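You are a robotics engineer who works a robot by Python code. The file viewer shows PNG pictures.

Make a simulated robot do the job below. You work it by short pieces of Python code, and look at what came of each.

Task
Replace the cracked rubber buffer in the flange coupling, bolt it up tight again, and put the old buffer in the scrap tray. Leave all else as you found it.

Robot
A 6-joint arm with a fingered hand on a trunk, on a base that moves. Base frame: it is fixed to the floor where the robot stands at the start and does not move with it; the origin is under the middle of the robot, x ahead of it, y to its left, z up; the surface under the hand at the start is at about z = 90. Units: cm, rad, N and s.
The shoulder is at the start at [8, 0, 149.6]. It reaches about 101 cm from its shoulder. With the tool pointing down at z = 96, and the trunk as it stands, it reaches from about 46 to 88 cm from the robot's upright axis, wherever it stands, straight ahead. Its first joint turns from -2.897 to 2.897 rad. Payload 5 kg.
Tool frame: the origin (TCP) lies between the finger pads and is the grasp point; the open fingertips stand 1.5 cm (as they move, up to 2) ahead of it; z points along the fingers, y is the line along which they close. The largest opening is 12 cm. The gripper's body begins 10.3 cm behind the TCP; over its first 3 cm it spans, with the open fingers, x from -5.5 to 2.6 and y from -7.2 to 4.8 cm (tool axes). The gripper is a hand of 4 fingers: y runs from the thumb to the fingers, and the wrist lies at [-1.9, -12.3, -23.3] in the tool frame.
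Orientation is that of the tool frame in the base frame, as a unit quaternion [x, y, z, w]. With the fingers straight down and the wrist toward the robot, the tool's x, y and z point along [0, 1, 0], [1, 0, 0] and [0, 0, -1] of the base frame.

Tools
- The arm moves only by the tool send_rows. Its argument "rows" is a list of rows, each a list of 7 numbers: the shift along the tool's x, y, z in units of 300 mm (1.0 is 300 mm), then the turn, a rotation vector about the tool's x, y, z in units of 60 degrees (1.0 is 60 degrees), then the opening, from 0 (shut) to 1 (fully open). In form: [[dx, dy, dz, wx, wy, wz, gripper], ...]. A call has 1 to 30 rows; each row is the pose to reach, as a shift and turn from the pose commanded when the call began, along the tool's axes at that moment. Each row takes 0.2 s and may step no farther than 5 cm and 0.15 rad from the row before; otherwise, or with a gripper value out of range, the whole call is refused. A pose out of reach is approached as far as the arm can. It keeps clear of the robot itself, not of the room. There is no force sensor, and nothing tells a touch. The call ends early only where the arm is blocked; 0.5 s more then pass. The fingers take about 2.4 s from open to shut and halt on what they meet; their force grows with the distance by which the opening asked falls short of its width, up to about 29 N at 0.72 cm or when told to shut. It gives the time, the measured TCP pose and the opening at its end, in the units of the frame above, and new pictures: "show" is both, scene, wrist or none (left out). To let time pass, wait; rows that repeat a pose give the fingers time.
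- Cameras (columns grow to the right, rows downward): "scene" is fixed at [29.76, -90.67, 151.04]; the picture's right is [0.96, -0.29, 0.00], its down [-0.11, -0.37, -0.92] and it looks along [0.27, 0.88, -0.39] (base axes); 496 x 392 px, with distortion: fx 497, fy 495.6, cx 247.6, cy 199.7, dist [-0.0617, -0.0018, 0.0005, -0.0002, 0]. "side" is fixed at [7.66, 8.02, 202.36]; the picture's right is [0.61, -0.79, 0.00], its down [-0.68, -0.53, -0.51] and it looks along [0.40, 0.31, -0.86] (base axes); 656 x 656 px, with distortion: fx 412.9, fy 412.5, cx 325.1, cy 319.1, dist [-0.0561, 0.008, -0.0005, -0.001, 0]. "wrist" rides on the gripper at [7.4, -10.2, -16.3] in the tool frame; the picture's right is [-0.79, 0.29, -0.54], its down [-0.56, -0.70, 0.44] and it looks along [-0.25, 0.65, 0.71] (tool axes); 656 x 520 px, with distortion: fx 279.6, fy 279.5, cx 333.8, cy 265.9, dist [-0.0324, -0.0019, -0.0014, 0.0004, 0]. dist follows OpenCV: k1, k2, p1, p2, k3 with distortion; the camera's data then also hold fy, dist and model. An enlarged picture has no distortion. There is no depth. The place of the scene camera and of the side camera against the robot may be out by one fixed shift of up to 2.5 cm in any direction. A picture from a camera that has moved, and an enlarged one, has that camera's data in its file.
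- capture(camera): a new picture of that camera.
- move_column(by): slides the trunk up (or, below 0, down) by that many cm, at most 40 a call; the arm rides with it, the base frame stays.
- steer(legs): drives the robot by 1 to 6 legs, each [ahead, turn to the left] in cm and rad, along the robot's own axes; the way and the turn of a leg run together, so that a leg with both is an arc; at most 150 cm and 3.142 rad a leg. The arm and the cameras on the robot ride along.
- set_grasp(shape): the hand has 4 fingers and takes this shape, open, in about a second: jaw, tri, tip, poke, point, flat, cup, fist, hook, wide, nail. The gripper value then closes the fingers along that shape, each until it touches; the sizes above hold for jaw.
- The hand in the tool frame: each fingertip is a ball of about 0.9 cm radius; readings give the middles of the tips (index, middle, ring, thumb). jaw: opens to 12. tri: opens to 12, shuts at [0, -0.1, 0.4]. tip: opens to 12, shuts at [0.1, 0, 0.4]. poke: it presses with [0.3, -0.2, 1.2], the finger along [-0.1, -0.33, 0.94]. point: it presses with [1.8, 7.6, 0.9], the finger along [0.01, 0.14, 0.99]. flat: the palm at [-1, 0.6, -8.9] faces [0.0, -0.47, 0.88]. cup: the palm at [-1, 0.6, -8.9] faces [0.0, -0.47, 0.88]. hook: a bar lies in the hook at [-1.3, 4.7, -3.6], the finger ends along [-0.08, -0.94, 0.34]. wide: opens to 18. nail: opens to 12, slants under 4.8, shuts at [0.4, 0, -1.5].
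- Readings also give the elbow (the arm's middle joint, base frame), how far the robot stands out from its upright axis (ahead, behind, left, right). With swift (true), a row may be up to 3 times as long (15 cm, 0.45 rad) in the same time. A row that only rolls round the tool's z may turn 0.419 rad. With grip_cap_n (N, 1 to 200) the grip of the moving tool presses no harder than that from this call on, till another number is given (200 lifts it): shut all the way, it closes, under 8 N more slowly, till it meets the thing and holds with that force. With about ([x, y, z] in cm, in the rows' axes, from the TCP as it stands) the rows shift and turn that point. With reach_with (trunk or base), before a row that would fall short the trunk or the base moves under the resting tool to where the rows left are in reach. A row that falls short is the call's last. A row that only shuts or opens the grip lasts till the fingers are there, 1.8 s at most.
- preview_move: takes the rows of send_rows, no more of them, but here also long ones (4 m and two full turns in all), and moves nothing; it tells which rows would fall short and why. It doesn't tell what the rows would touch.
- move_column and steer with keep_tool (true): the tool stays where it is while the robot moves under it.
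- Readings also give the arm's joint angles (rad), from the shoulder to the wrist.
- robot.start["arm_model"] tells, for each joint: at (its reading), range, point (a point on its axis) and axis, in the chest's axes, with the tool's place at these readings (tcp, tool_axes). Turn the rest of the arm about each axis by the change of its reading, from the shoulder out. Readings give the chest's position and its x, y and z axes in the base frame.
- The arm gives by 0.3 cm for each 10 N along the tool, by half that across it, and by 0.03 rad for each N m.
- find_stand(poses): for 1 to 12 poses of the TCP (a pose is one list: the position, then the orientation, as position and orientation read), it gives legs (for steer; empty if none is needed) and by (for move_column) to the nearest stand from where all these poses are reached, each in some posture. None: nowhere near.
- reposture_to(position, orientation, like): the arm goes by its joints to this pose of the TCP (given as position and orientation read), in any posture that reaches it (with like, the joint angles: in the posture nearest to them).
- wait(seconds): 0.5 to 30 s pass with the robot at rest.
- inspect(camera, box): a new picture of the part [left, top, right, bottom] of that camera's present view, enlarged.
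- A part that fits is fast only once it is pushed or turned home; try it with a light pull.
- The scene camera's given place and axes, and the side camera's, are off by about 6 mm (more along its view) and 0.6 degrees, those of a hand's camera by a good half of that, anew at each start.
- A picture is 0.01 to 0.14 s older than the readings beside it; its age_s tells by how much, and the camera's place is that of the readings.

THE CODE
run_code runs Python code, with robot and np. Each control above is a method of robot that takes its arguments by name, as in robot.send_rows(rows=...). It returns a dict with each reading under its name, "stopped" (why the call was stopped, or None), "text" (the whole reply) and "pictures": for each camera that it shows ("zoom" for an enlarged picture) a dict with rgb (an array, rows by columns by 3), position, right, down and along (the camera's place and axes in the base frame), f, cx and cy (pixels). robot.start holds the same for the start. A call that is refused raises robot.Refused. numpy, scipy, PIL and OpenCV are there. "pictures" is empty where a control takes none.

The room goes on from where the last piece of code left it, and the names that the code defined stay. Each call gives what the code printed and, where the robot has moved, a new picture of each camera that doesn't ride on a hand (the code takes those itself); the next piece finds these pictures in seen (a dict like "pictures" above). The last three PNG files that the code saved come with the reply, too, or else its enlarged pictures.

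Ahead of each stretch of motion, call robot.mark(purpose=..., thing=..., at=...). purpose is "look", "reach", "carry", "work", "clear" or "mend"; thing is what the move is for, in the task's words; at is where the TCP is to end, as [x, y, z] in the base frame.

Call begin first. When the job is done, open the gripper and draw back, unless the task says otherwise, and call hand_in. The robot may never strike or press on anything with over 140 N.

Request:
begin()

```text
The code runs in /workdir/runs/start0.
time_s: 0.0
position: [67.06, -24.91, 113.41]
orientation: [0.707, 0.707, 0.0, 0.0]
grip_width: 11.98
shape: jaw
fingertips: [[0.81, 6.82, 0.43], [-1.39, 6.87, 0.52], [-3.6, 6.87, 0.05], [-0.04, -6.86, 0.18]]
joint angles: [0.522, 0.578, 0.0, 1.698, 0.307, -1.689, -0.393]
elbow: [30.17, -12.54, 117.76]
trunk travel left (down, up): [-77.5, 6.5]
robot x, y, heading: [-0.51, 0.21, -0.007]
stands out: [76.2, 29.6, 33.8, 33.8]
chest position: [0.04, -0.01, 149.53]
chest axes: [[1.0, 0.0, -0.0001], [0.0, 1.0, 0.0001], [0.0001, -0.0001, 1.0]]
at 0 s; pictures: scene, side
```

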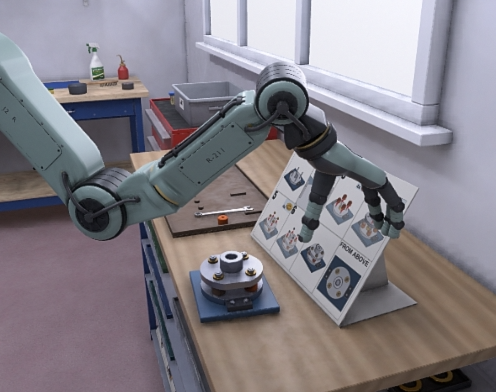

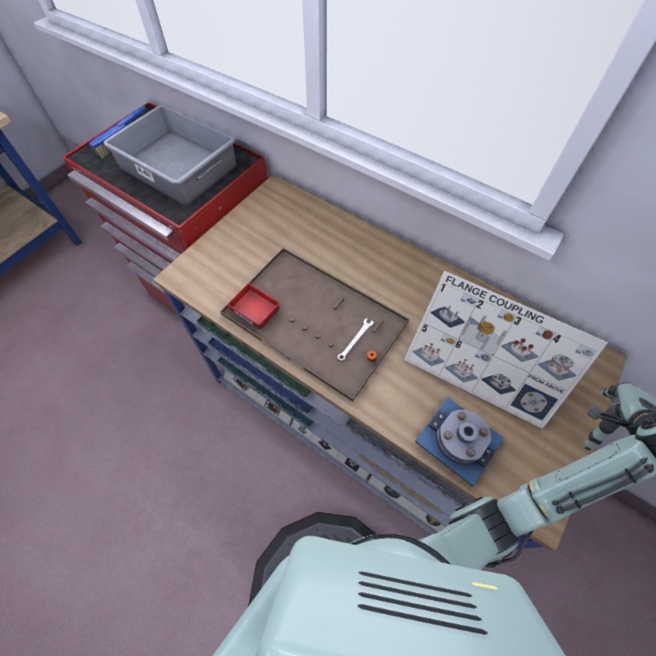

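```python
from PIL import Image
import cv2, os
print(robot.start.keys())
print(robot.start['arm_model'])
print(robot.start['text'])
def save(p,name,scale=1):
    im=Image.fromarray(np.array(p['rgb']).astype(np.uint8))
    if scale!=1: im=im.resize((int(im.width*scale),int(im.height*scale)),Image.LANCZOS)
    im.save(name)
z1=robot.inspect(camera='side',box=[400,260,615,440])
z2=robot.inspect(camera='side',box=[405,385,515,495])
z3=robot.inspect(camera='side',box=[210,235,420,410])
for z in (z1,z2,z3):
    print({k:v for k,v in z['pictures']['zoom'].items() if k!='rgb'}, z['pictures']['zoom']['rgb'].shape)
```

```text
dict_keys(['stopped', 'text', 'time_s', 'position', 'orientation', 'grip_width', 'shape', 'fingertips', 'joint angles', 'elbow', 'trunk travel left (down, up)', 'robot x, y, heading', 'stands out', 'chest position', 'chest axes', 'pictures', 'arm_model'])
{'at': [0.5222, 0.57718, 0.0, 1.69733, 0.30683, -1.69018, -0.39322], 'range': [[-2.86234, 2.86234], [-1.15192, 2.16421], [0.0, 0.0], [0.03491, 2.56563], [-2.86234, 2.86234], [-2.00713, 2.00713], [-3.00197, 3.00197]], 'point': [[7.98, 0.01, 10.51], [7.99, 0.01, 0.01], [13.76, -3.31, -10.23], [30.05, -12.69, -31.99], [39.41, -18.07, -27.91], [54.68, -26.86, -12.95], [58.9, -26.86, -18.54]], 'axis': [[0.0001, -0.0001, -1.0], [-0.4988, -0.8667, 0.0], [0.0, 0.0, 0.0], [-0.4988, -0.8667, 0.0], [0.6608, -0.3802, 0.6471], [-0.306, -0.9238, -0.2303], [0.6018, -0.0003, -0.7986]], 'slides': [False, False, False, False, False, False, False], 'tcp': [66.98, -24.92, -36.25], 'tool_axes': [[0.0, 1.0, -0.0004], [1.0, 0.0, 0.0], [0.0, -0.0004, -1.0]]}
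time_s: 0.0
position: [67.06, -24.91, 113.41]
orientation: [0.707, 0.707, 0.0, 0.0]
grip_width: 11.98
shape: jaw
fingertips: [[0.81, 6.82, 0.43], [-1.39, 6.87, 0.52], [-3.6, 6.87, 0.05], [-0.04, -6.86, 0.18]]
joint angles: [0.522, 0.578, 0.0, 1.698, 0.307, -1.689, -0.393]
elbow: [30.17, -12.54, 117.76]
trunk travel left (down, up): [-77.5, 6.5]
robot x, y, heading: [-0.51, 0.21, -0.007]
stands out: [76.2, 29.6, 33.8, 33.8]
chest position: [0.04, -0.01, 149.53]
chest axes: [[1.0, 0.0, -0.0001], [0.0, 1.0, 0.0001], [0.0001, -0.0001, 1.0]]
{'position': array([  7.66,   8.02, 202.36]), 'right': array([ 0.6105, -0.792 ,  0.    ]), 'down': array([-0.6813, -0.5251, -0.51  ]), 'along': array([ 0.4039,  0.3114, -0.8602]), 'f': 1203.4, 'cx': -218.9, 'cy': 233.8, 'age_s': 0.086} (656, 656, 3)
{'position': array([  7.66,   8.02, 202.36]), 'right': array([ 0.6105, -0.792 ,  0.    ]), 'down': array([-0.6813, -0.5251, -0.51  ]), 'along': array([ 0.4039,  0.3114, -0.8602]), 'f': 2370.8, 'cx': -461.1, 'cy': -380.2, 'age_s': 0.086} (656, 656, 3)
{'position': array([  7.66,   8.02, 202.36]), 'right': array([ 0.6105, -0.792 ,  0.    ]), 'down': array([-0.6813, -0.5251, -0.51  ]), 'along': array([ 0.4039,  0.3114, -0.8602]), 'f': 1281.1, 'cx': 359.4, 'cy': 317.0, 'age_s': 0.086} (656, 656, 3)
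at 0 s; pictures: 002_zoom.png, 003_zoom.png, 004_zoom.png
```

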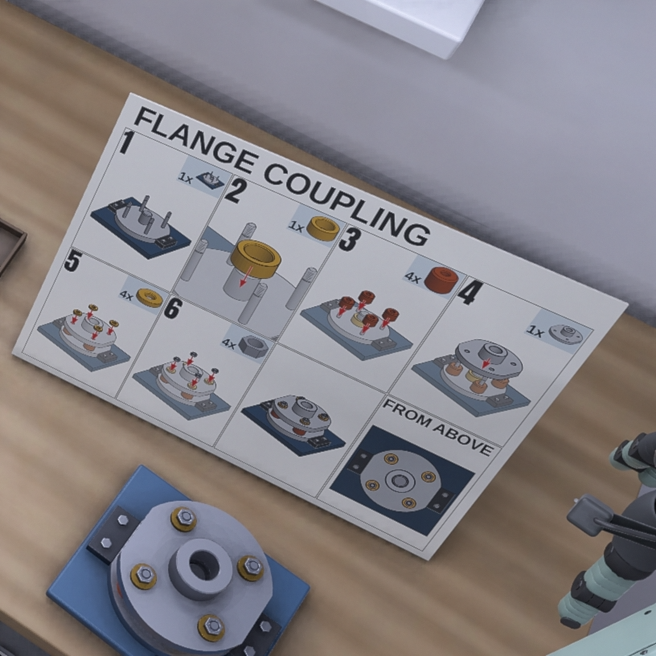

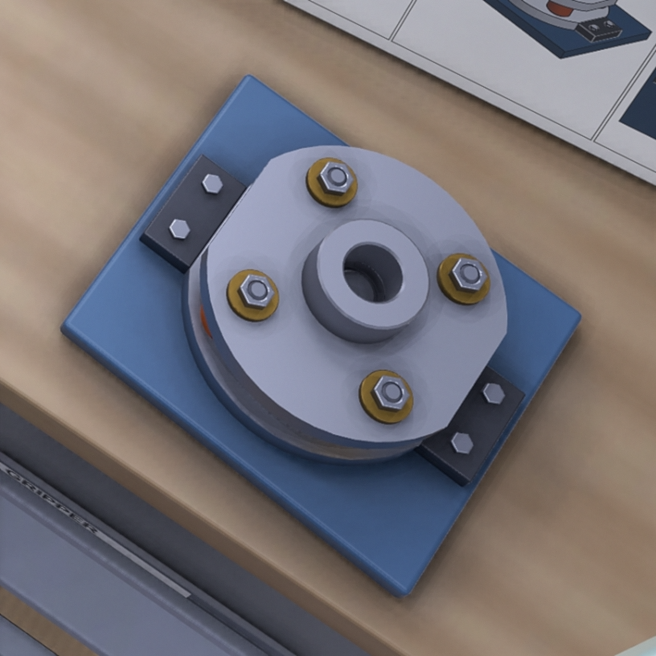

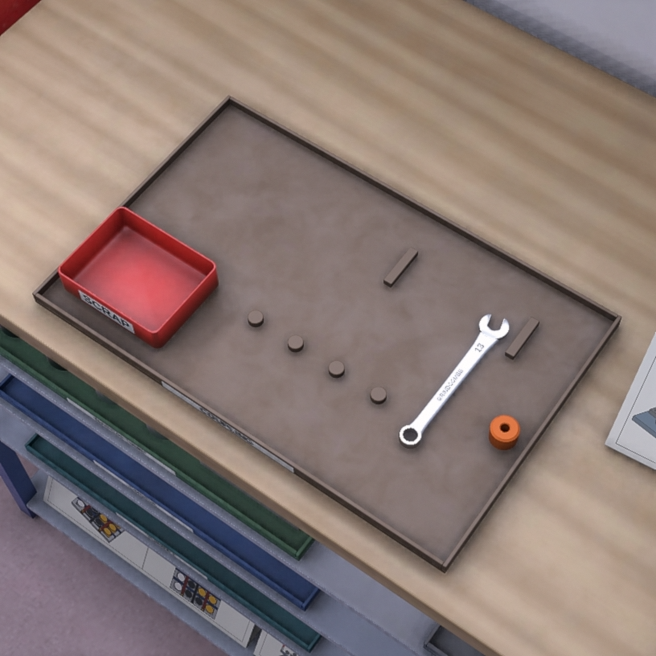

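```python
z=robot.inspect(camera='side',box=[400,265,510,375])
z=robot.inspect(camera='side',box=[495,300,610,430])
z=robot.inspect(camera='scene',box=[185,235,285,335])
```

```text
at 0 s; pictures: 005_zoom.png, 006_zoom.png, 007_zoom.png
```

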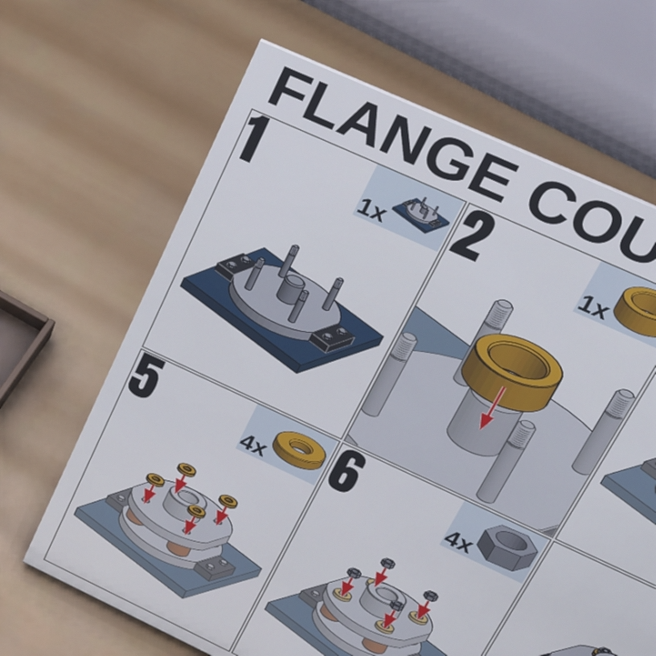

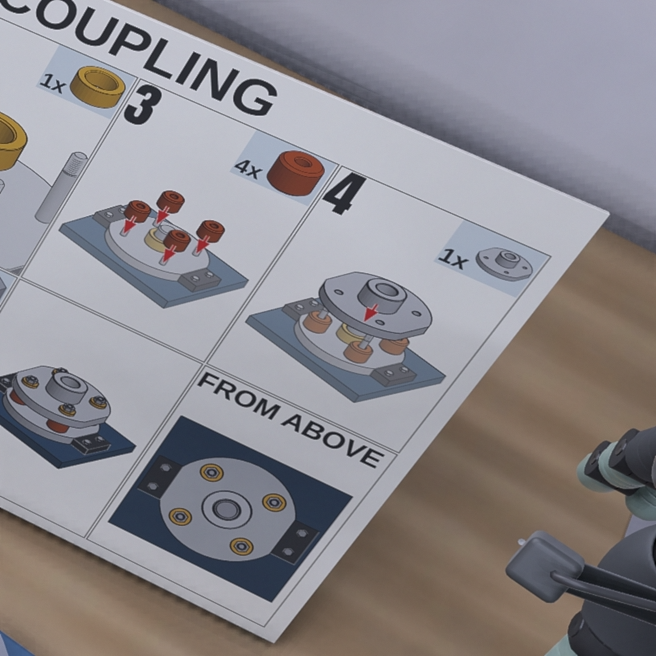

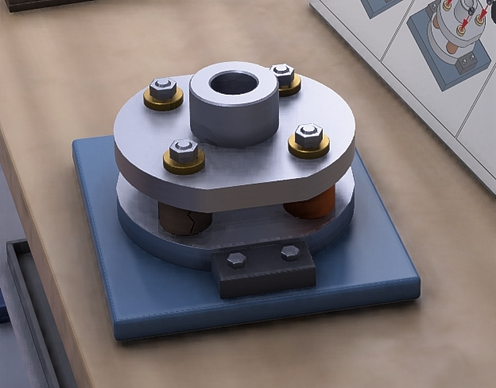

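```python
z=robot.inspect(camera='side',box=[300,280,400,380])
z=robot.inspect(camera='scene',box=[160,160,280,250])
z=robot.inspect(camera='scene',box=[245,160,400,330])
```

```text
at 0 s; pictures: 008_zoom.png, 009_zoom.png, 010_zoom.png
```

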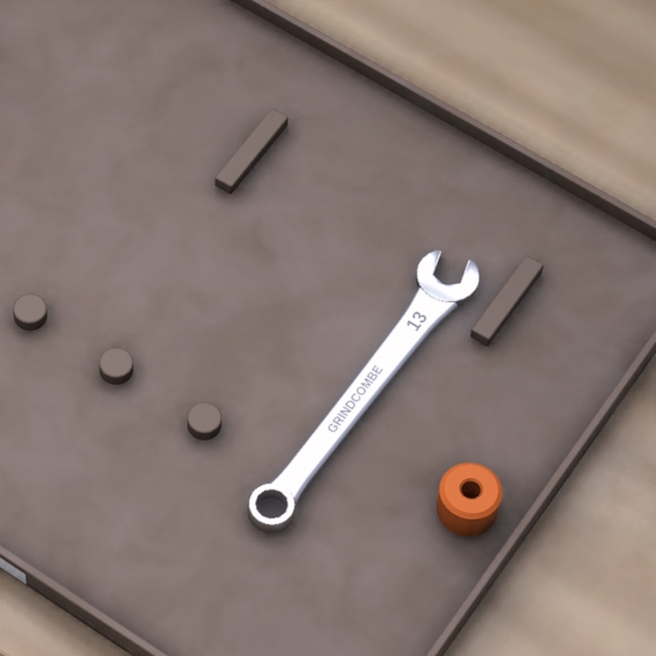

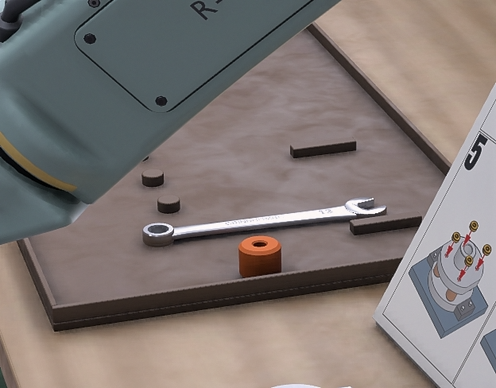

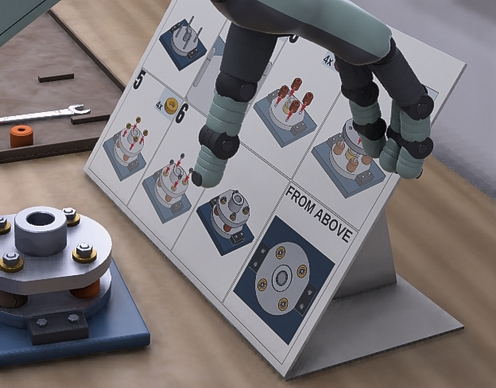

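```python
from scipy.spatial.transform import Rotation as Rot
from scipy.optimize import least_squares
np.set_printoptions(precision=3,suppress=True,linewidth=160)
w=robot.capture(camera='wrist')
print(w['text'])
pw=w['pictures']['wrist']
print({k:v for k,v in pw.items() if k!='rgb'})
save(pw,'w.png',1.5)
print({k:v for k,v in robot.start['pictures']['side'].items() if k!='rgb'})
print({k:v for k,v in robot.start['pictures']['scene'].items() if k!='rgb'})
print([m for m in dir(robot) if not m.startswith('_')])
```

```text
taken
{'position': array([ 56.78, -17.46, 129.58]), 'right': array([ 0.289, -0.788,  0.543]), 'down': array([-0.7  , -0.561, -0.442]), 'along': array([ 0.653, -0.253, -0.714]), 'f': 279.6, 'cx': 333.8, 'cy': 265.9, 'fy': 279.5, 'dist': array([-0.032, -0.002, -0.001,  0.   ,  0.   ]), 'model': 'radial', 'age_s': 0.105}
{'position': array([  7.66,   8.02, 202.36]), 'right': array([ 0.611, -0.792,  0.   ]), 'down': array([-0.681, -0.525, -0.51 ]), 'along': array([ 0.404,  0.311, -0.86 ]), 'f': 412.9, 'cx': 325.1, 'cy': 319.1, 'fy': 412.5, 'dist': array([-0.056,  0.008, -0.001, -0.001,  0.   ]), 'model': 'radial', 'age_s': 0.086}
{'position': array([ 29.76, -90.67, 151.04]), 'right': array([ 0.958, -0.288,  0.   ]), 'down': array([-0.112, -0.372, -0.921]), 'along': array([ 0.265,  0.882, -0.388]), 'f': 497.0, 'cx': 247.6, 'cy': 199.7, 'fy': 495.6, 'dist': array([-0.062, -0.002,  0.001, -0.   ,  0.   ]), 'model': 'radial', 'age_s': 0.087}
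['Refused', 'start']
at 0 s; pictures: w.png
```

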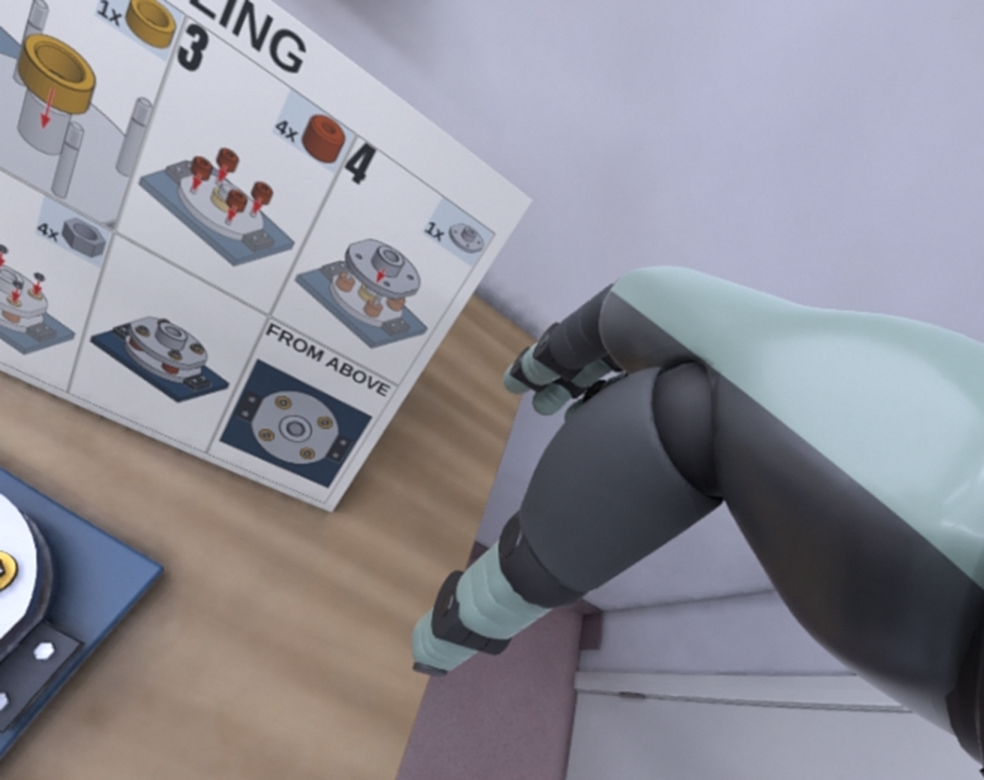

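```python
PICS={}
def zoom(cam,box,name=None):
    p=robot.inspect(camera=cam,box=[int(round(b)) for b in box])['pictures']['zoom']
    if name: PICS[name]=p
    return p
def ray(p,u,v):
    f=p['f']; fy=p.get('fy',f)
    if 'dist' in p and p['dist'] is not None:
        K=np.array([[f,0,p['cx']],[0,fy,p['cy']],[0,0,1.]])
        xy=cv2.undistortPoints(np.array([[[u,v]]],float),K,np.array(p['dist'],float))[0,0]
    else: xy=[(u-p['cx'])/f,(v-p['cy'])/fy]
    d=np.array(p['right'])*xy[0]+np.array(p['down'])*xy[1]+np.array(p['along'])
    return np.array(p['position'],float),d/np.linalg.norm(d)
def proj(p,X):
    X=np.atleast_2d(np.array(X,float))-np.array(p['position'])
    c=np.stack([X@np.array(p['right']),X@np.array(p['down']),X@np.array(p['along'])],1)
    x=c[:,0]/c[:,2]; y=c[:,1]/c[:,2]
    if 'dist' in p and p['dist'] is not None:
        k1,k2,p1,p2,k3=p['dist']; r2=x*x+y*y; s=1+k1*r2+k2*r2**2+k3*r2**3
        x,y=x*s+2*p1*x*y+p2*(r2+2*x*x), y*s+p1*(r2+2*y*y)+2*p2*x*y
    return np.stack([p['cx']+p['f']*x,p['cy']+p.get('fy',p['f'])*y],1)
def onz(p,u,v,z):
    o,d=ray(p,u,v); return o+d*(z-o[2])/d[2]
def tri(obs):
    A=np.zeros((3,3));b=np.zeros(3);R=[]
    for p,u,v in obs:
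        o,d=ray(p,u,v);M=np.eye(3)-np.outer(d,d);A+=M;b+=M@o;R.append((o,M))
    X=np.linalg.solve(A,b)
    return X,[round(float(np.linalg.norm(M@(X-o))),2) for o,M in R]
a=zoom('side',[425,398,505,478],'sd0'); b=zoom('scene',[195,245,275,310],'sc0')
save(a,'a.png',1.5); save(b,'b.png',2)
c=zoom('wrist',[0,280,260,520],'w0'); save(c,'c.png',1.5)
print(a['rgb'].shape,b['rgb'].shape,c['rgb'].shape)
print({k:v for k,v in c.items() if k!='rgb'})
```

```text
(656, 656, 3) (388, 496, 3) (521, 656, 3)
{'position': array([ 56.78, -17.46, 129.58]), 'right': array([ 0.289, -0.788,  0.543]), 'down': array([-0.7  , -0.561, -0.442]), 'along': array([ 0.653, -0.253, -0.714]), 'f': 532.4, 'cx': 718.9, 'cy': -27.0, 'age_s': 0.105}
at 0 s; pictures: a.png, b.png, c.png
```

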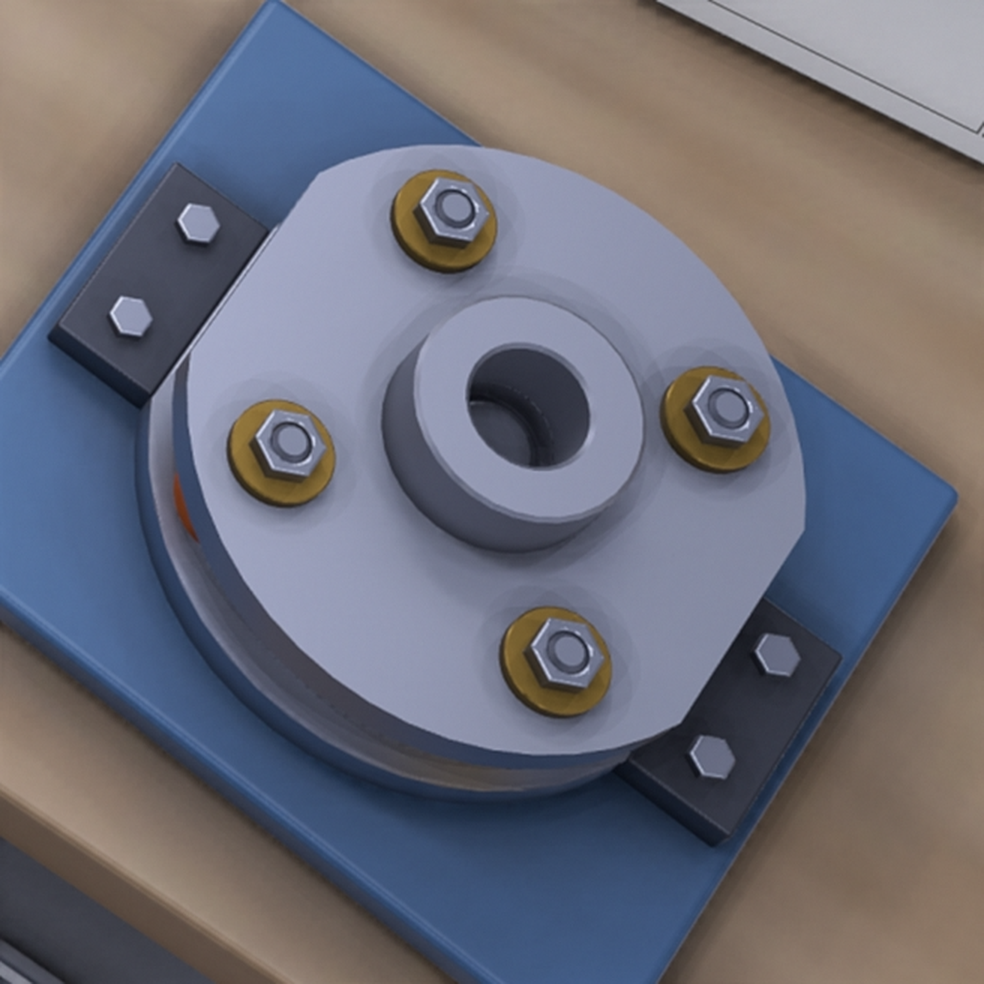

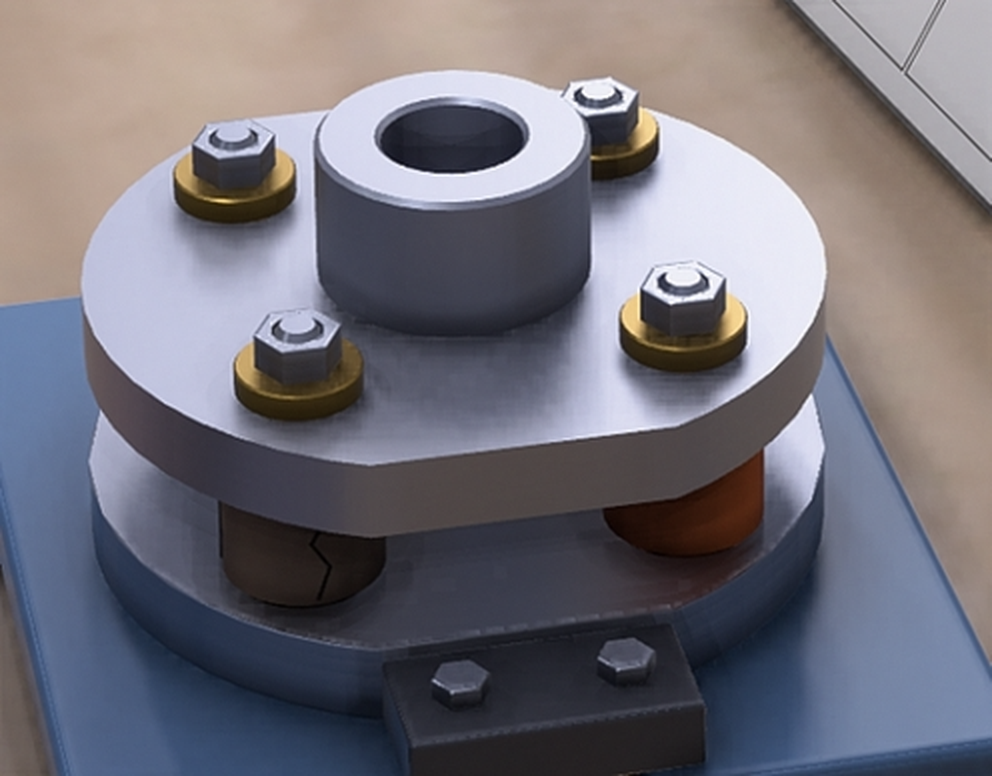

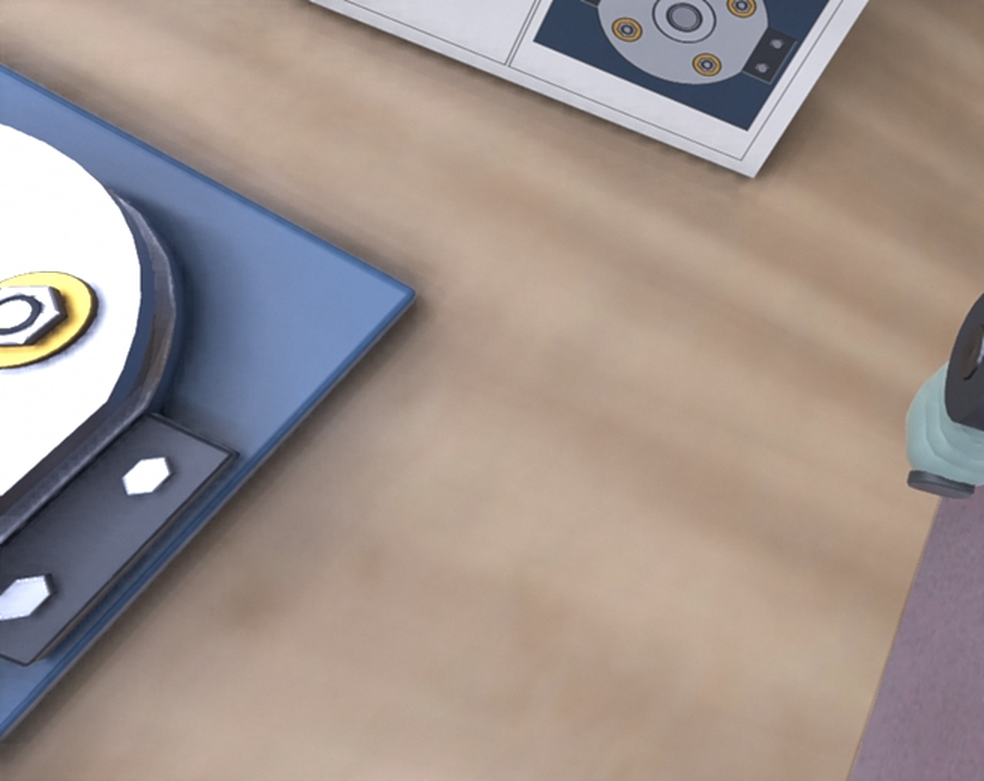

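```python
def px(x,y,s): return ((x+.5)/s-.5,(y+.5)/s-.5)
sd,sc,w0=PICS['sd0'],PICS['sc0'],PICS['w0']
F0={'A':((567,651),(295,324),None),'B':((728,406),(682,275),(14,313)),'C':((455,207),(600,91),None),'D':((291,440),(233,133),None),
'hub':((529,405),(452,136),None),'cb1':((777,654),(626,655),(147,476)),'cb2':((712,757),(459,677),(22,597)),
'clampc':((840,655),(704,707),(238,455)),'flat1':((682,722),(373,464),None),'flat2':((805,533),(680,428),None)}
for k,(s,c,w) in F0.items():
    X,e=tri([(sd,*px(*s,1.5)),(sc,*px(*c,2))]); 
    print(k,X,e,end='')
    if w:
        print(' | w+sc',*tri([(w0,*px(*w,1.5)),(sc,*px(*c,2))]),' w+sd',*tri([(w0,*px(*w,1.5)),(sd,*px(*s,1.5))]))
    else: print()
a=zoom('side',[315,300,390,375],'sd_sp'); b=zoom('scene',[185,190,265,235],'sc_sp')
save(a,'a.png',1.5); save(b,'b.png',2)
c=zoom('side',[220,275,345,360],'sd_tr'); save(c,'c.png',1.5)
```

```text
A [48.538 -6.551 98.828] [0.33, 0.33]
B [55.246 -6.918 98.817] [0.36, 0.36] | w+sc [55.779 -7.059 98.957] [0.24, 0.24]  w+sd [55.744 -6.883 97.407] [0.32, 0.32]
C [55.661 -0.286 98.787] [0.42, 0.42]
D [48.957  0.095 98.835] [0.38, 0.38]
hub [ 52.115  -3.407 100.151] [0.36, 0.36]
cb1 [ 53.1   -10.849  94.1  ] [0.32, 0.32] | w+sc [ 53.626 -10.78   94.09 ] [0.2, 0.2]  w+sd [ 53.528 -10.843  92.676] [0.3, 0.3]
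cb2 [ 50.251 -10.697  94.135] [0.31, 0.31] | w+sc [ 50.822 -10.542  94.02 ] [0.24, 0.24]  w+sd [ 50.664 -10.666  92.703] [0.32, 0.32]
clampc [ 54.108 -12.025  93.639] [0.32, 0.32] | w+sc [ 54.611 -12.122  93.751] [0.23, 0.23]  w+sd [ 54.602 -12.131  91.963] [0.22, 0.22]
flat1 [49.177 -9.286 97.611] [0.33, 0.33]
flat2 [54.377 -9.612 97.533] [0.37, 0.37]
at 0 s; pictures: a.png, b.png, c.png
```

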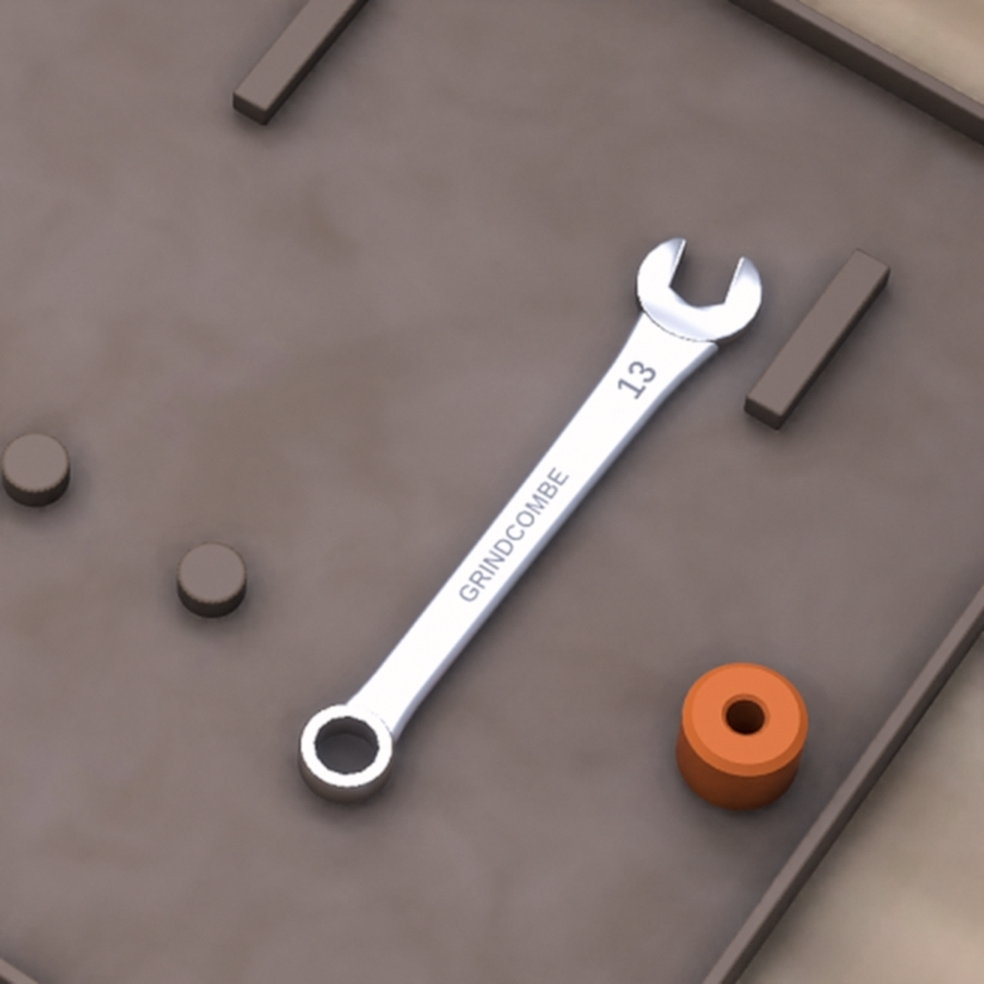

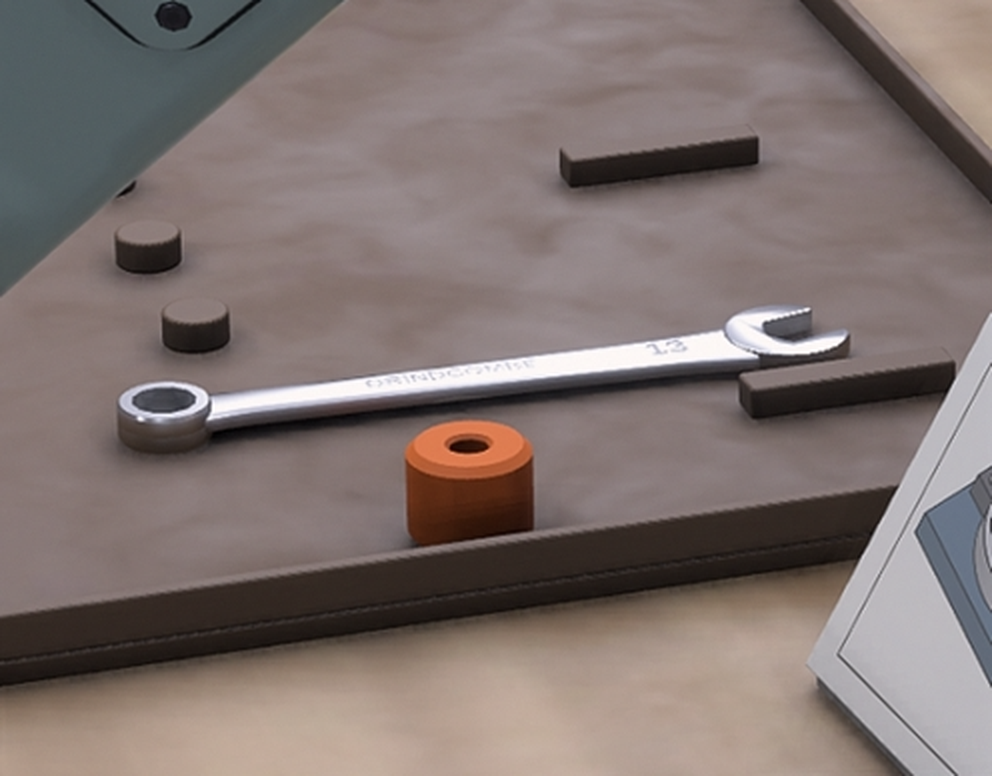

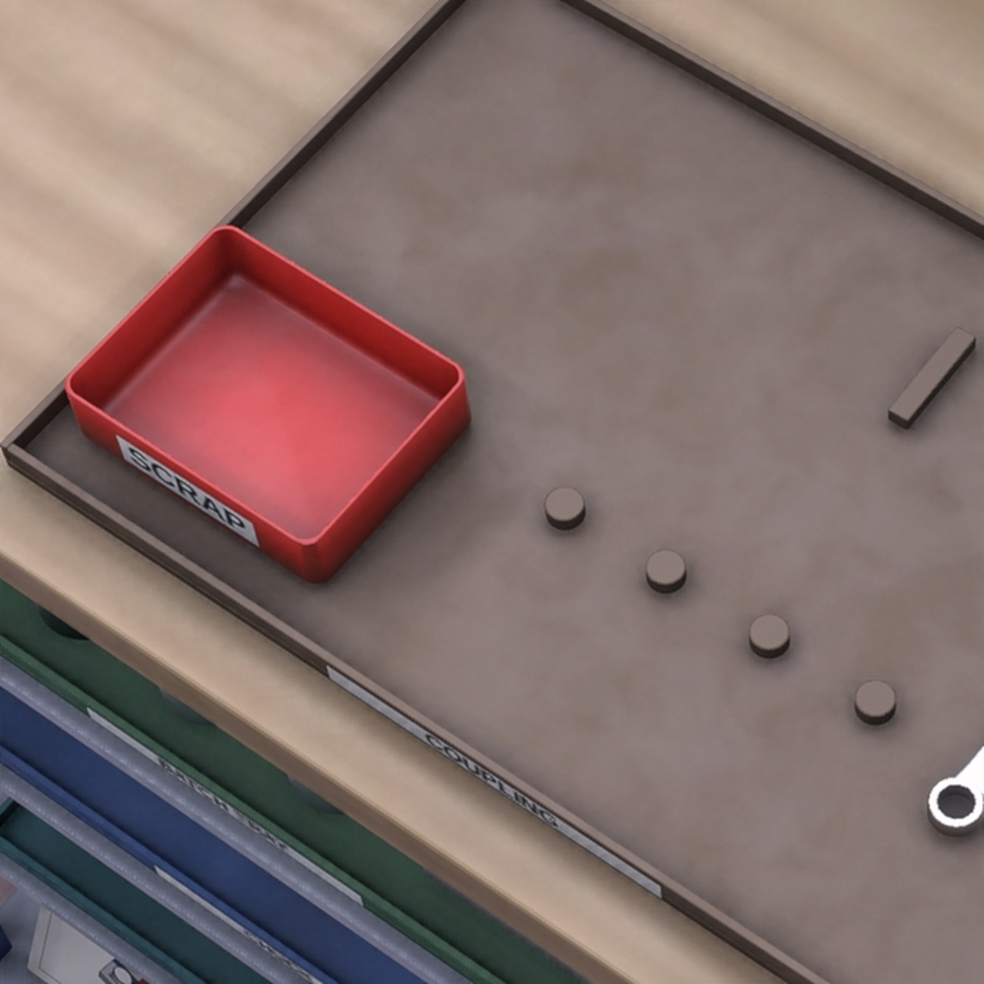

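```python
s2,c2,s3=PICS['sd_sp'],PICS['sc_sp'],PICS['sd_tr']
F1={'ring':((346,745),(163,399)),'buf':((745,716),(469,443)),'peg1':((212,572),(196,311)),'peg2':((35,462),(148,233)),
'jawL':((685,239),(810,308)),'jawR':((744,258),(849,331)),'bar1a':((779,414),(748,391)),'bar1b':((889,267),(953,362)),'bar2a':((265,109),(569,162))}
for k,(s,c) in F1.items():
    print(k,*tri([(s2,*px(*s,1.5)),(c2,*px(*c,2))]))
for k,s in {'peg1':(875,698),'peg2':(769,632),'peg3':(666,567),'peg4':(565,503)}.items(): print(k,onz(s3,*px(*s,1.5),92.0))
for s in [(226,228),(465,372),(312,546),(66,384)]: print('scrap',onz(s3,*px(*s,1.5),94.5))
sS=robot.start['pictures']['side']; sC=robot.start['pictures']['scene']
for nm,(a,b) in {'boardBL':((405,358),(251,236)),'boardBR':((543,428),(339,326)),'boardTR':((607,343),(391,183))}.items(): print(nm,*tri([(sS,*a),(sC,*b)]))
for a in [(222,312),(283,250),(409,318),(352,400)]: print('tray',onz(sS,*a,92))
for a in [(155,279),(271,177),(627,356),(556,548)]: print('table',onz(sS,*a,90.5))
print('boardTL',onz(sS,444,271,114))
# kinematics
AM=robot.start['arm_model']
Q0=np.array(AM['at']);PT=np.array(AM['point']);AX=np.array(AM['axis']);RG=np.array(AM['range'])
T0=np.array(AM['tcp']);R0=np.array(AM['tool_axes']).T
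def fk(q,full=False):
    R=np.eye(3);t=np.zeros(3);pts=[]
    for i in range(7):
        pts.append(R@PT[i]+t)
        if i==2: continue
        Ri=Rot.from_rotvec(AX[i]/np.linalg.norm(AX[i])*(q[i]-Q0[i])).as_matrix()
        t=R@(PT[i]-Ri@PT[i])+t; R=R@Ri
    if full: return R@T0+t,R@R0,np.array(pts)
    return R@T0+t,R@R0
print(fk(Q0,True))
```

```text
ring [52.629 36.16  92.54 ] [0.65, 0.65]
buf [58.134 29.213 93.765] [0.64, 0.64]
peg1 [54.403 41.244 92.355] [0.7, 0.7]
peg2 [54.219 46.237 92.349] [0.73, 0.73]
jawL [68.549 37.774 92.053] [0.72, 0.72]
jawR [69.061 36.387 91.956] [0.76, 0.76]
bar1a [65.757 33.271 92.255] [0.63, 0.63]
bar1b [70.737 33.444 92.227] [0.69, 0.69]
bar2a [65.28  47.843 92.253] [0.74, 0.74]
peg1 [53.768 41.283 92.   ]
peg2 [53.548 46.265 92.   ]
peg3 [53.359 51.244 92.   ]
peg4 [53.18  56.249 92.   ]
scrap [53.707 74.482 94.5  ]
scrap [54.36  62.182 94.5  ]
scrap [44.744 61.616 94.5  ]
scrap [44.293 74.315 94.5  ]
boardBL [64.072 21.243 91.118] [0.3, 0.3]
boardBR [ 69.036 -20.655  91.35 ] [0.23, 0.23]
boardTR [ 80.057 -17.316 119.394] [1.04, 1.04]
tray [41.722 75.26  92.   ]
tray [72.609 76.459 92.   ]
tray [75.78  27.473 92.   ]
tray [43.257 25.984 92.   ]
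table [ 37.618 103.554  90.5  ]
table [ 99.289 105.899  90.5  ]
table [106.521 -33.349  90.5  ]
table [ 43.149 -35.68   90.5  ]
boardTL [ 80.595  23.859 114.   ]
(array([ 66.98, -24.92, -36.25]), array([[ 0.,  1.,  0.],
       [ 1.,  0., -0.],
       [-0.,  0., -1.]]), array([[  7.98,   0.01,  10.51],
       [  7.99,   0.01,   0.01],
       [ 13.76,  -3.31, -10.23],
       [ 30.05, -12.69, -31.99],
       [ 39.41, -18.07, -27.91],
       [ 54.68, -26.86, -12.95],
       [ 58.9 , -26.86, -18.54]]))
at 0 s; pictures: none, as the robot has not moved
```

```python
import time
def Rdown(psi,tx=0,ty=0):
    # psi: direction of tool y in the base (deg); tx,ty: extra tilts about tool x,y (deg)
    return Rot.from_euler('z',psi,degrees=True).as_matrix()@np.array([[0,1,0],[1,0,0],[0,0,-1.]])@Rot.from_euler('xy',[tx,ty],degrees=True).as_matrix()
IDX=[0,1,3,4,5,6]
def ik(p,R,q0,chest):
    def f(x):
        q=np.zeros(7);q[IDX]=x;t,Rr=fk(q)
        return np.r_[(t+chest-p)/20,Rot.from_matrix(Rr@R.T).as_rotvec()]
    r=least_squares(f,np.clip(np.array(q0)[IDX],RG[IDX,0]+1e-4,RG[IDX,1]-1e-4),bounds=(RG[IDX,0],RG[IDX,1]),xtol=1e-6,ftol=1e-6)
    q=np.zeros(7);q[IDX]=r.x
    return q,np.linalg.norm(r.fun)
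def yawrange(p,chest,step=10):
    out=[]
    qc,e=ik(np.array(p),Rdown(0),Q0,chest)
    if e>2e-3: return None
    for s in(-1,1):
        q=qc;last=0
        for a in range(step,200,step):
            q,e=ik(np.array(p),Rdown(s*a),q,chest)
            if e>2e-3:break
            last=a
        out.append(s*last)
    return out
for ch in ([0,0,149.5],[0,0,156],[-6,0,156],[-12,0,156]):
    print(ch,[yawrange(p,np.array(ch)) for p in([48.5,-6.5,99],[55.2,-6.9,99],[55.6,-.3,99],[49,0,99],[61,36.7,92],[54,56,92],[49,68,96])])
z=zoom('wrist',[250,360,370,470]); save(z,'a.png')
z=zoom('scene',[285,170,410,250]); save(z,'b.png',2)
z=zoom('wrist',[320,190,440,300]); save(z,'c.png')
```

```text
[0, 0, 149.5] [[-80, 60], [-90, 70], [-80, 80], [-70, 70], [-70, 120], [-10, 100], None]
[0, 0, 156] [[-100, 80], [-100, 90], [-90, 100], [-90, 90], [-50, 100], None, None]
[-6, 0, 156] [[-100, 90], [-120, 150], [-110, 150], [-90, 100], [-30, 70], None, None]
[-12, 0, 156] [[-110, 120], [-130, 100], [-130, 110], [-110, 130], [0, 0], None, None]
at 0 s; pictures: a.png, b.png, c.png
```

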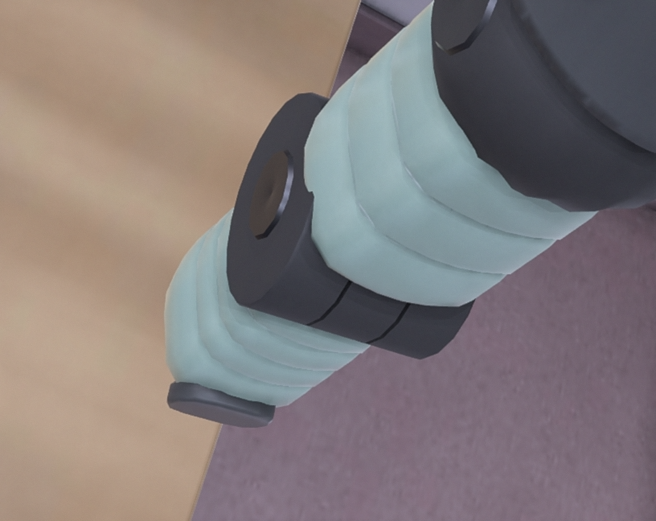

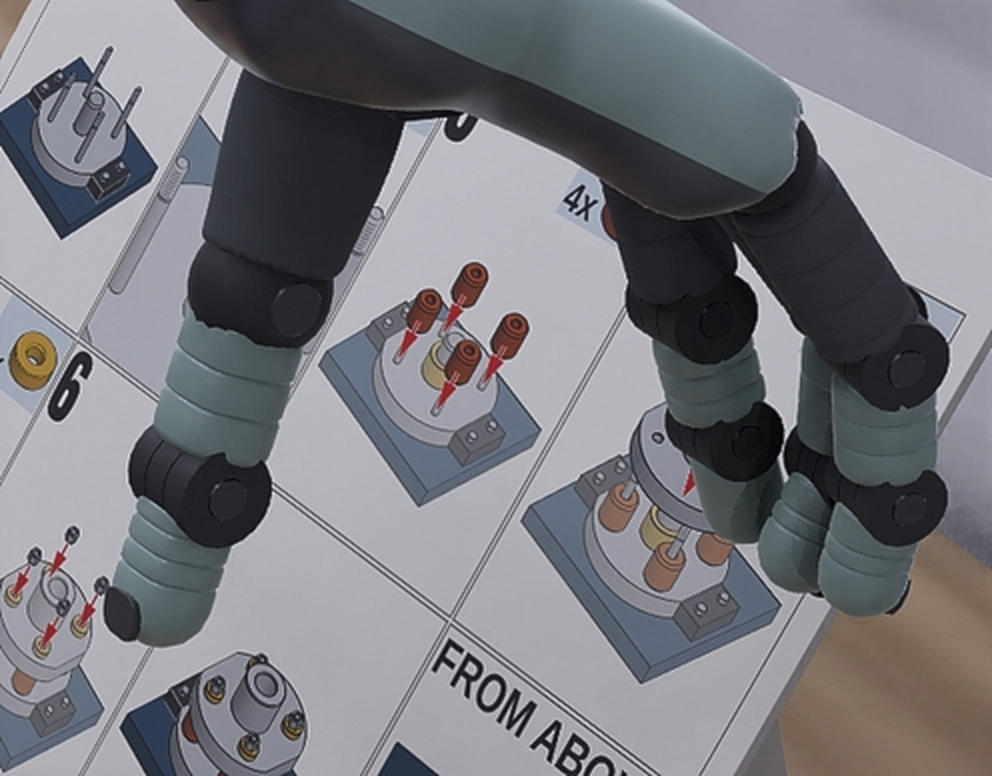

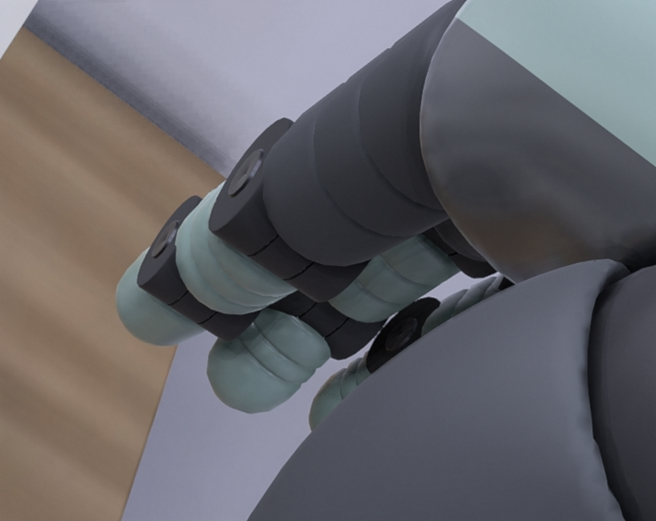

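```python
ST={'A':np.array([48.9,-6.6]),'B':np.array([55.6,-6.9]),'C':np.array([56,-.3]),'D':np.array([49.3,0.1])}
def u(a): return np.array([np.cos(np.radians(a)),np.sin(np.radians(a)),0.])
def feas(p,psi,chest):
    q=Q0
    for a in np.linspace(0,psi,4): q,e=ik(np.array(p),Rdown(a),q,np.array(chest))
    return e<2e-3,q
for ch in ([0,0,149.5],[0,0,156],[-5,0,156]):
    print(ch)
    for k,s in ST.items():
        print('  ',k,[ph for ph in range(-200,1,10) if feas(np.r_[s,100]+10.5*u(ph),ph+90,ch)[0]])
    for nm,p in {'peg4':[54,56,93.5],'peg1':[54,41,93.5],'mat':[48,35,93],'scrap':[49,66,96],'spanner':[63,37,93]}.items():
        print('  ',nm,[a for a in range(-60,131,10) if feas(p,a,ch)[0]])
print(repr(pw['right']),pw['right'].tolist(),robot.start['position'],robot.start['orientation'])
```

```text
[0, 0, 149.5]
   A [-170, -160, -150, -140, -130, -120, -110, -100, -90, -80, -70, -60, -50, -40, -30, -20, -10]
   B [-170, -160, -150, -140, -130, -120, -110, -100, -90, -80, -70, -60, -50, -40, -30, -20, -10, 0]
   C [-160, -150, -140, -130, -120, -110, -100, -90, -80, -70, -60, -50, -40, -30, -20, -10, 0]
   D [-160, -150, -140, -130, -120, -110, -100, -90, -80, -70, -60, -50, -40, -30, -20, -10, 0]
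   peg4 [-20, -10, 0, 10, 20, 30, 40, 50, 60, 70, 80, 90, 100]
   peg1 [-60, -50, -40, -30, -20, -10, 0, 10, 20, 30, 40, 50, 60, 70, 80, 90, 100, 110, 120, 130]
   mat [-60, -50, -40, -30, -20, -10, 0, 10, 20, 30, 40, 50, 60, 70, 80, 90, 100, 110, 120, 130]
   scrap [10, 90]
   spanner [-60, -50, -40, -30, -20, -10, 0, 10, 20, 30, 40, 50, 60, 70, 80, 90, 100, 110]
[0, 0, 156]
   A [-180, -170, -160, -150, -140, -130, -120, -110, -100, -90, -80, -70, -60, -50, -40, -30, -20, -10, 0]
   B [-180, -170, -160, -150, -140, -130, -120, -110, -100, -90, -80, -70, -60, -50, -40, -30, -20, -10, 0]
   C [-170, -160, -150, -140, -130, -120, -110, -100, -90, -80, -70, -60, -50, -40, -30, -20, -10, 0]
   D [-170, -160, -150, -140, -130, -120, -110, -100, -90, -80, -70, -60, -50, -40, -30, -20, -10, 0]
   peg4 [0, 10, 20, 30, 40, 50, 60, 70, 80]
   peg1 [-60, -50, -40, -30, -20, -10, 0, 10, 20, 30, 40, 50, 60, 70, 80, 90, 100, 110, 120]
   mat [-60, -50, -40, -30, -20, -10, 0, 10, 20, 30, 40, 50, 60, 70, 80, 90, 100, 110, 120, 130]
   scrap [40, 50, 60]
   spanner [-40, -30, -20, -10, 0, 10, 20, 30, 40, 50, 60, 70, 80, 90]
[-5, 0, 156]
   A [-180, -170, -160, -150, -140, -130, -120, -110, -100, -90, -80, -70, -60, -50, -40, -30, -20, -10, 0]
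   B [-180, -170, -160, -150, -140, -130, -120, -110, -100, -90, -80, -70, -60, -50, -40, -30, -20, -10]
   C [-180, -170, -160, -150, -140, -130, -120, -110, -100, -90, -80, -70, -60, -50, -40, -30, -20, -10, 0]
   D [-170, -160, -150, -140, -130, -120, -110, -100, -90, -80, -70, -60, -50, -40, -30, -20, -10, 0]
   peg4 [20]
   peg1 [-40, -30, -20, -10, 0, 10, 20, 30, 40, 50, 60, 70, 80, 90, 100]
   mat [-60, -50, -40, -30, -20, -10, 0, 10, 20, 30, 40, 50, 60, 70, 80, 90, 100, 110, 120, 130]
   scrap []
   spanner [-30, -20, -10, 0, 10, 20, 30, 40, 50, 60, 70]
array([ 0.289, -0.788,  0.543]) [0.2886, -0.7882, 0.5435] [67.06, -24.91, 113.41] [0.707, 0.707, 0.0, 0.0]
at 0 s; pictures: none, as the robot has not moved
```

```python
from scipy.interpolate import PchipInterpolator
CMD={'p':np.array([67.03,-24.92,113.35]),'R':Rdown(0),'g':1.0}
LAST={}
def meas(r): return np.array(r['position'],float),Rot.from_quat(r['orientation']).as_matrix()
def yaw_of(R): return np.degrees(np.arctan2(R[1,1],R[0,1]))
def report(r):
    p,R=meas(r)
    print('t',r['time_s'],'p',p,'dp',p-CMD['p'],'drot(deg,base)',np.degrees(Rot.from_matrix(R@CMD['R'].T).as_rotvec()).round(2),'yaw %.1f'%yaw_of(R),'grip',r['grip_width'],'STOP:',r['stopped'])
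def send(poses,quiet=False,**kw):
    """poses: list of (p,R,g) in the base frame, one per row"""
    r=None
    for i in range(0,len(poses),30):
        ch=poses[i:i+30];rows=[]
        for p,R,g in ch:
            d=CMD['R'].T@(np.array(p)-CMD['p'])/30
            w=Rot.from_matrix(CMD['R'].T@R).as_rotvec()/(np.pi/3)
            rows.append([float(x) for x in np.r_[d,w,min(1,max(0,g))]])
        r=robot.send_rows(rows=rows,**kw)
        LAST['r']=r
        CMD.update(p=np.array(ch[-1][0],float),R=ch[-1][1],g=ch[-1][2])
        if r['stopped']:
            print('STOPPED',r['text']); report(r); raise RuntimeError('stopped')
    if not quiet: report(r)
    return r
def plan(wps,v=3.5,w=0.12,start=None,ease=True):
    """wps: list of (p,psi or R,opening cm or None); smooth path through them; v cm/row, w rad/row"""
    s=start or (CMD['p'],CMD['R'],CMD['g'])
    P=[np.array(s[0],float)];Rs=[s[1]];G=[s[2]]
    for p,a,g in wps:
        P.append(np.array(p,float)); Rs.append(Rs[-1] if a is None else (Rdown(a) if np.isscalar(a) else a)); G.append(G[-1] if g is None else g/12)
    rv=[np.zeros(3)]
    for i in range(1,len(P)): rv.append(Rot.from_matrix(Rs[i]@Rs[0].T).as_rotvec())
    vs=np.broadcast_to(v,len(wps))
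    t=[0]
    for i in range(1,len(P)): t.append(t[-1]+max(np.linalg.norm(P[i]-P[i-1])/vs[i-1],Rot.from_matrix(Rs[i]@Rs[i-1].T).magnitude()/w,abs(G[i]-G[i-1])/0.085,0.5))
    f=PchipInterpolator(t,np.c_[np.array(P),np.array(rv),G])
    n=int(np.ceil(t[-1]))+(1 if ease else 0)
    while True:
        x=np.linspace(0,1,n+1)
        if ease and n>3:
            sp=np.minimum(1,np.minimum((np.arange(n)+.8)/2.0,(n-1-np.arange(n)+.8)/2.5)); x=np.r_[0,np.cumsum(sp)]/sp.sum()
        Y=f(x*t[-1]); RR=[Rot.from_rotvec(y[3:6]).as_matrix()@Rs[0] for y in Y]
        ok=all(np.linalg.norm(Y[i,:3]-Y[i-1,:3])<4.9 and Rot.from_matrix(RR[i]@RR[i-1].T).magnitude()<0.147 for i in range(1,n+1))
        if ok: break
        n+=1
    return [(Y[i,:3],RR[i],Y[i,6]) for i in range(1,n+1)]
def go(wps,v=3.5,w=0.12,**kw): return send(plan(wps,v,w),**kw)
def mark(purpose,thing,at): robot.mark(purpose=purpose,thing=thing,at=[round(float(x),1) for x in at])
SHOT={}
def shot(name,cam,box=None,X=None,half=None,scale=1.5,fn=None):
    """enlarged picture round the 3D point X (half: cm), kept with the readings"""
    if X is not None:
        full=robot.capture(camera=cam)['pictures'][cam]
        c=proj(full,X)[0]; dep=(np.array(X)-full['position'])@full['along']; h=half*full['f']/dep
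        H,W=full['rgb'].shape[:2]; hv=h*H/W
        box=[max(0,c[0]-h),max(0,c[1]-hv),min(W,c[0]+h),min(H,c[1]+hv)]
    p=dict(zoom(cam,box)) if box is not None else dict(robot.capture(camera=cam)['pictures'][cam])
    p['cam']=cam;p['scale']=scale;p['r']={k:v for k,v in LAST['r'].items() if k!='pictures'};p['cmd']=dict(CMD)
    SHOT[name]=p; save(p,(fn or name)+'.png',scale); return p
LAST['r']=robot.start
for nm,cam,s in(('sd0','side',1.5),('sc0','scene',2),('w0','wrist',1.5),('sd_sp','side',1.5),('sc_sp','scene',2),('sd_tr','side',1.5)):
    p=dict(PICS[nm]);p.update(cam=cam,scale=s,r={k:v for k,v in robot.start.items() if k!='pictures'},cmd=dict(CMD));SHOT[nm]=p
mark('reach','spanner',[63,36.8,96])
r=robot.set_grasp(shape='nail'); print(r['fingertips'],r['grip_width'])
r=go([([54,-9,110],22,3.0)])
print(r['text'])
shot('w1','wrist',X=[52.3,-3.4,98],half=8)
shot('w1f','wrist')
shot('sc1','scene',X=[54,-9,111],half=9,scale=2)
```

```text
[[-0.03, 6.42, 0.48], [-1.17, -0.4, -4.99], [-3.34, -0.78, -6.34], [0.0, -6.97, 0.17]] 11.59
t 3.4 p [ 53.97  -9.02 110.01] dp [-0.03 -0.02  0.01] drot(deg,base) [-0.25  0.03 -0.08] yaw 21.9 grip 3.29 STOP: None
time_s: 3.4
position: [53.97, -9.02, 110.01]
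orientation: [0.56, 0.829, -0.002, 0.001]
grip_width: 3.29
shape: nail
fingertips: [[0.38, 2.13, -1.65], [-1.2, -0.39, -5.69], [-3.3, -0.79, -6.69], [0.28, -2.48, -1.77]]
joint angles: [0.408, 0.223, 0.0, 2.182, 0.463, -1.885, -0.527]
elbow: [20.09, -5.28, 110.88]
joints allow a turn about the tool's z of: [1.396, -0.349]
trunk travel left (down, up): [-77.5, 6.5]
robot x, y, heading: [-0.51, 0.21, -0.007]
stands out: [60.9, 29.6, 33.8, 33.8]
chest position: [0.04, -0.02, 149.53]
chest axes: [[1.0, 0.0, -0.0001], [0.0, 1.0, 0.0002], [0.0001, -0.0002, 1.0]]
at 3 s; pictures: scene, side, w1.png, w1f.png, sc1.png
```

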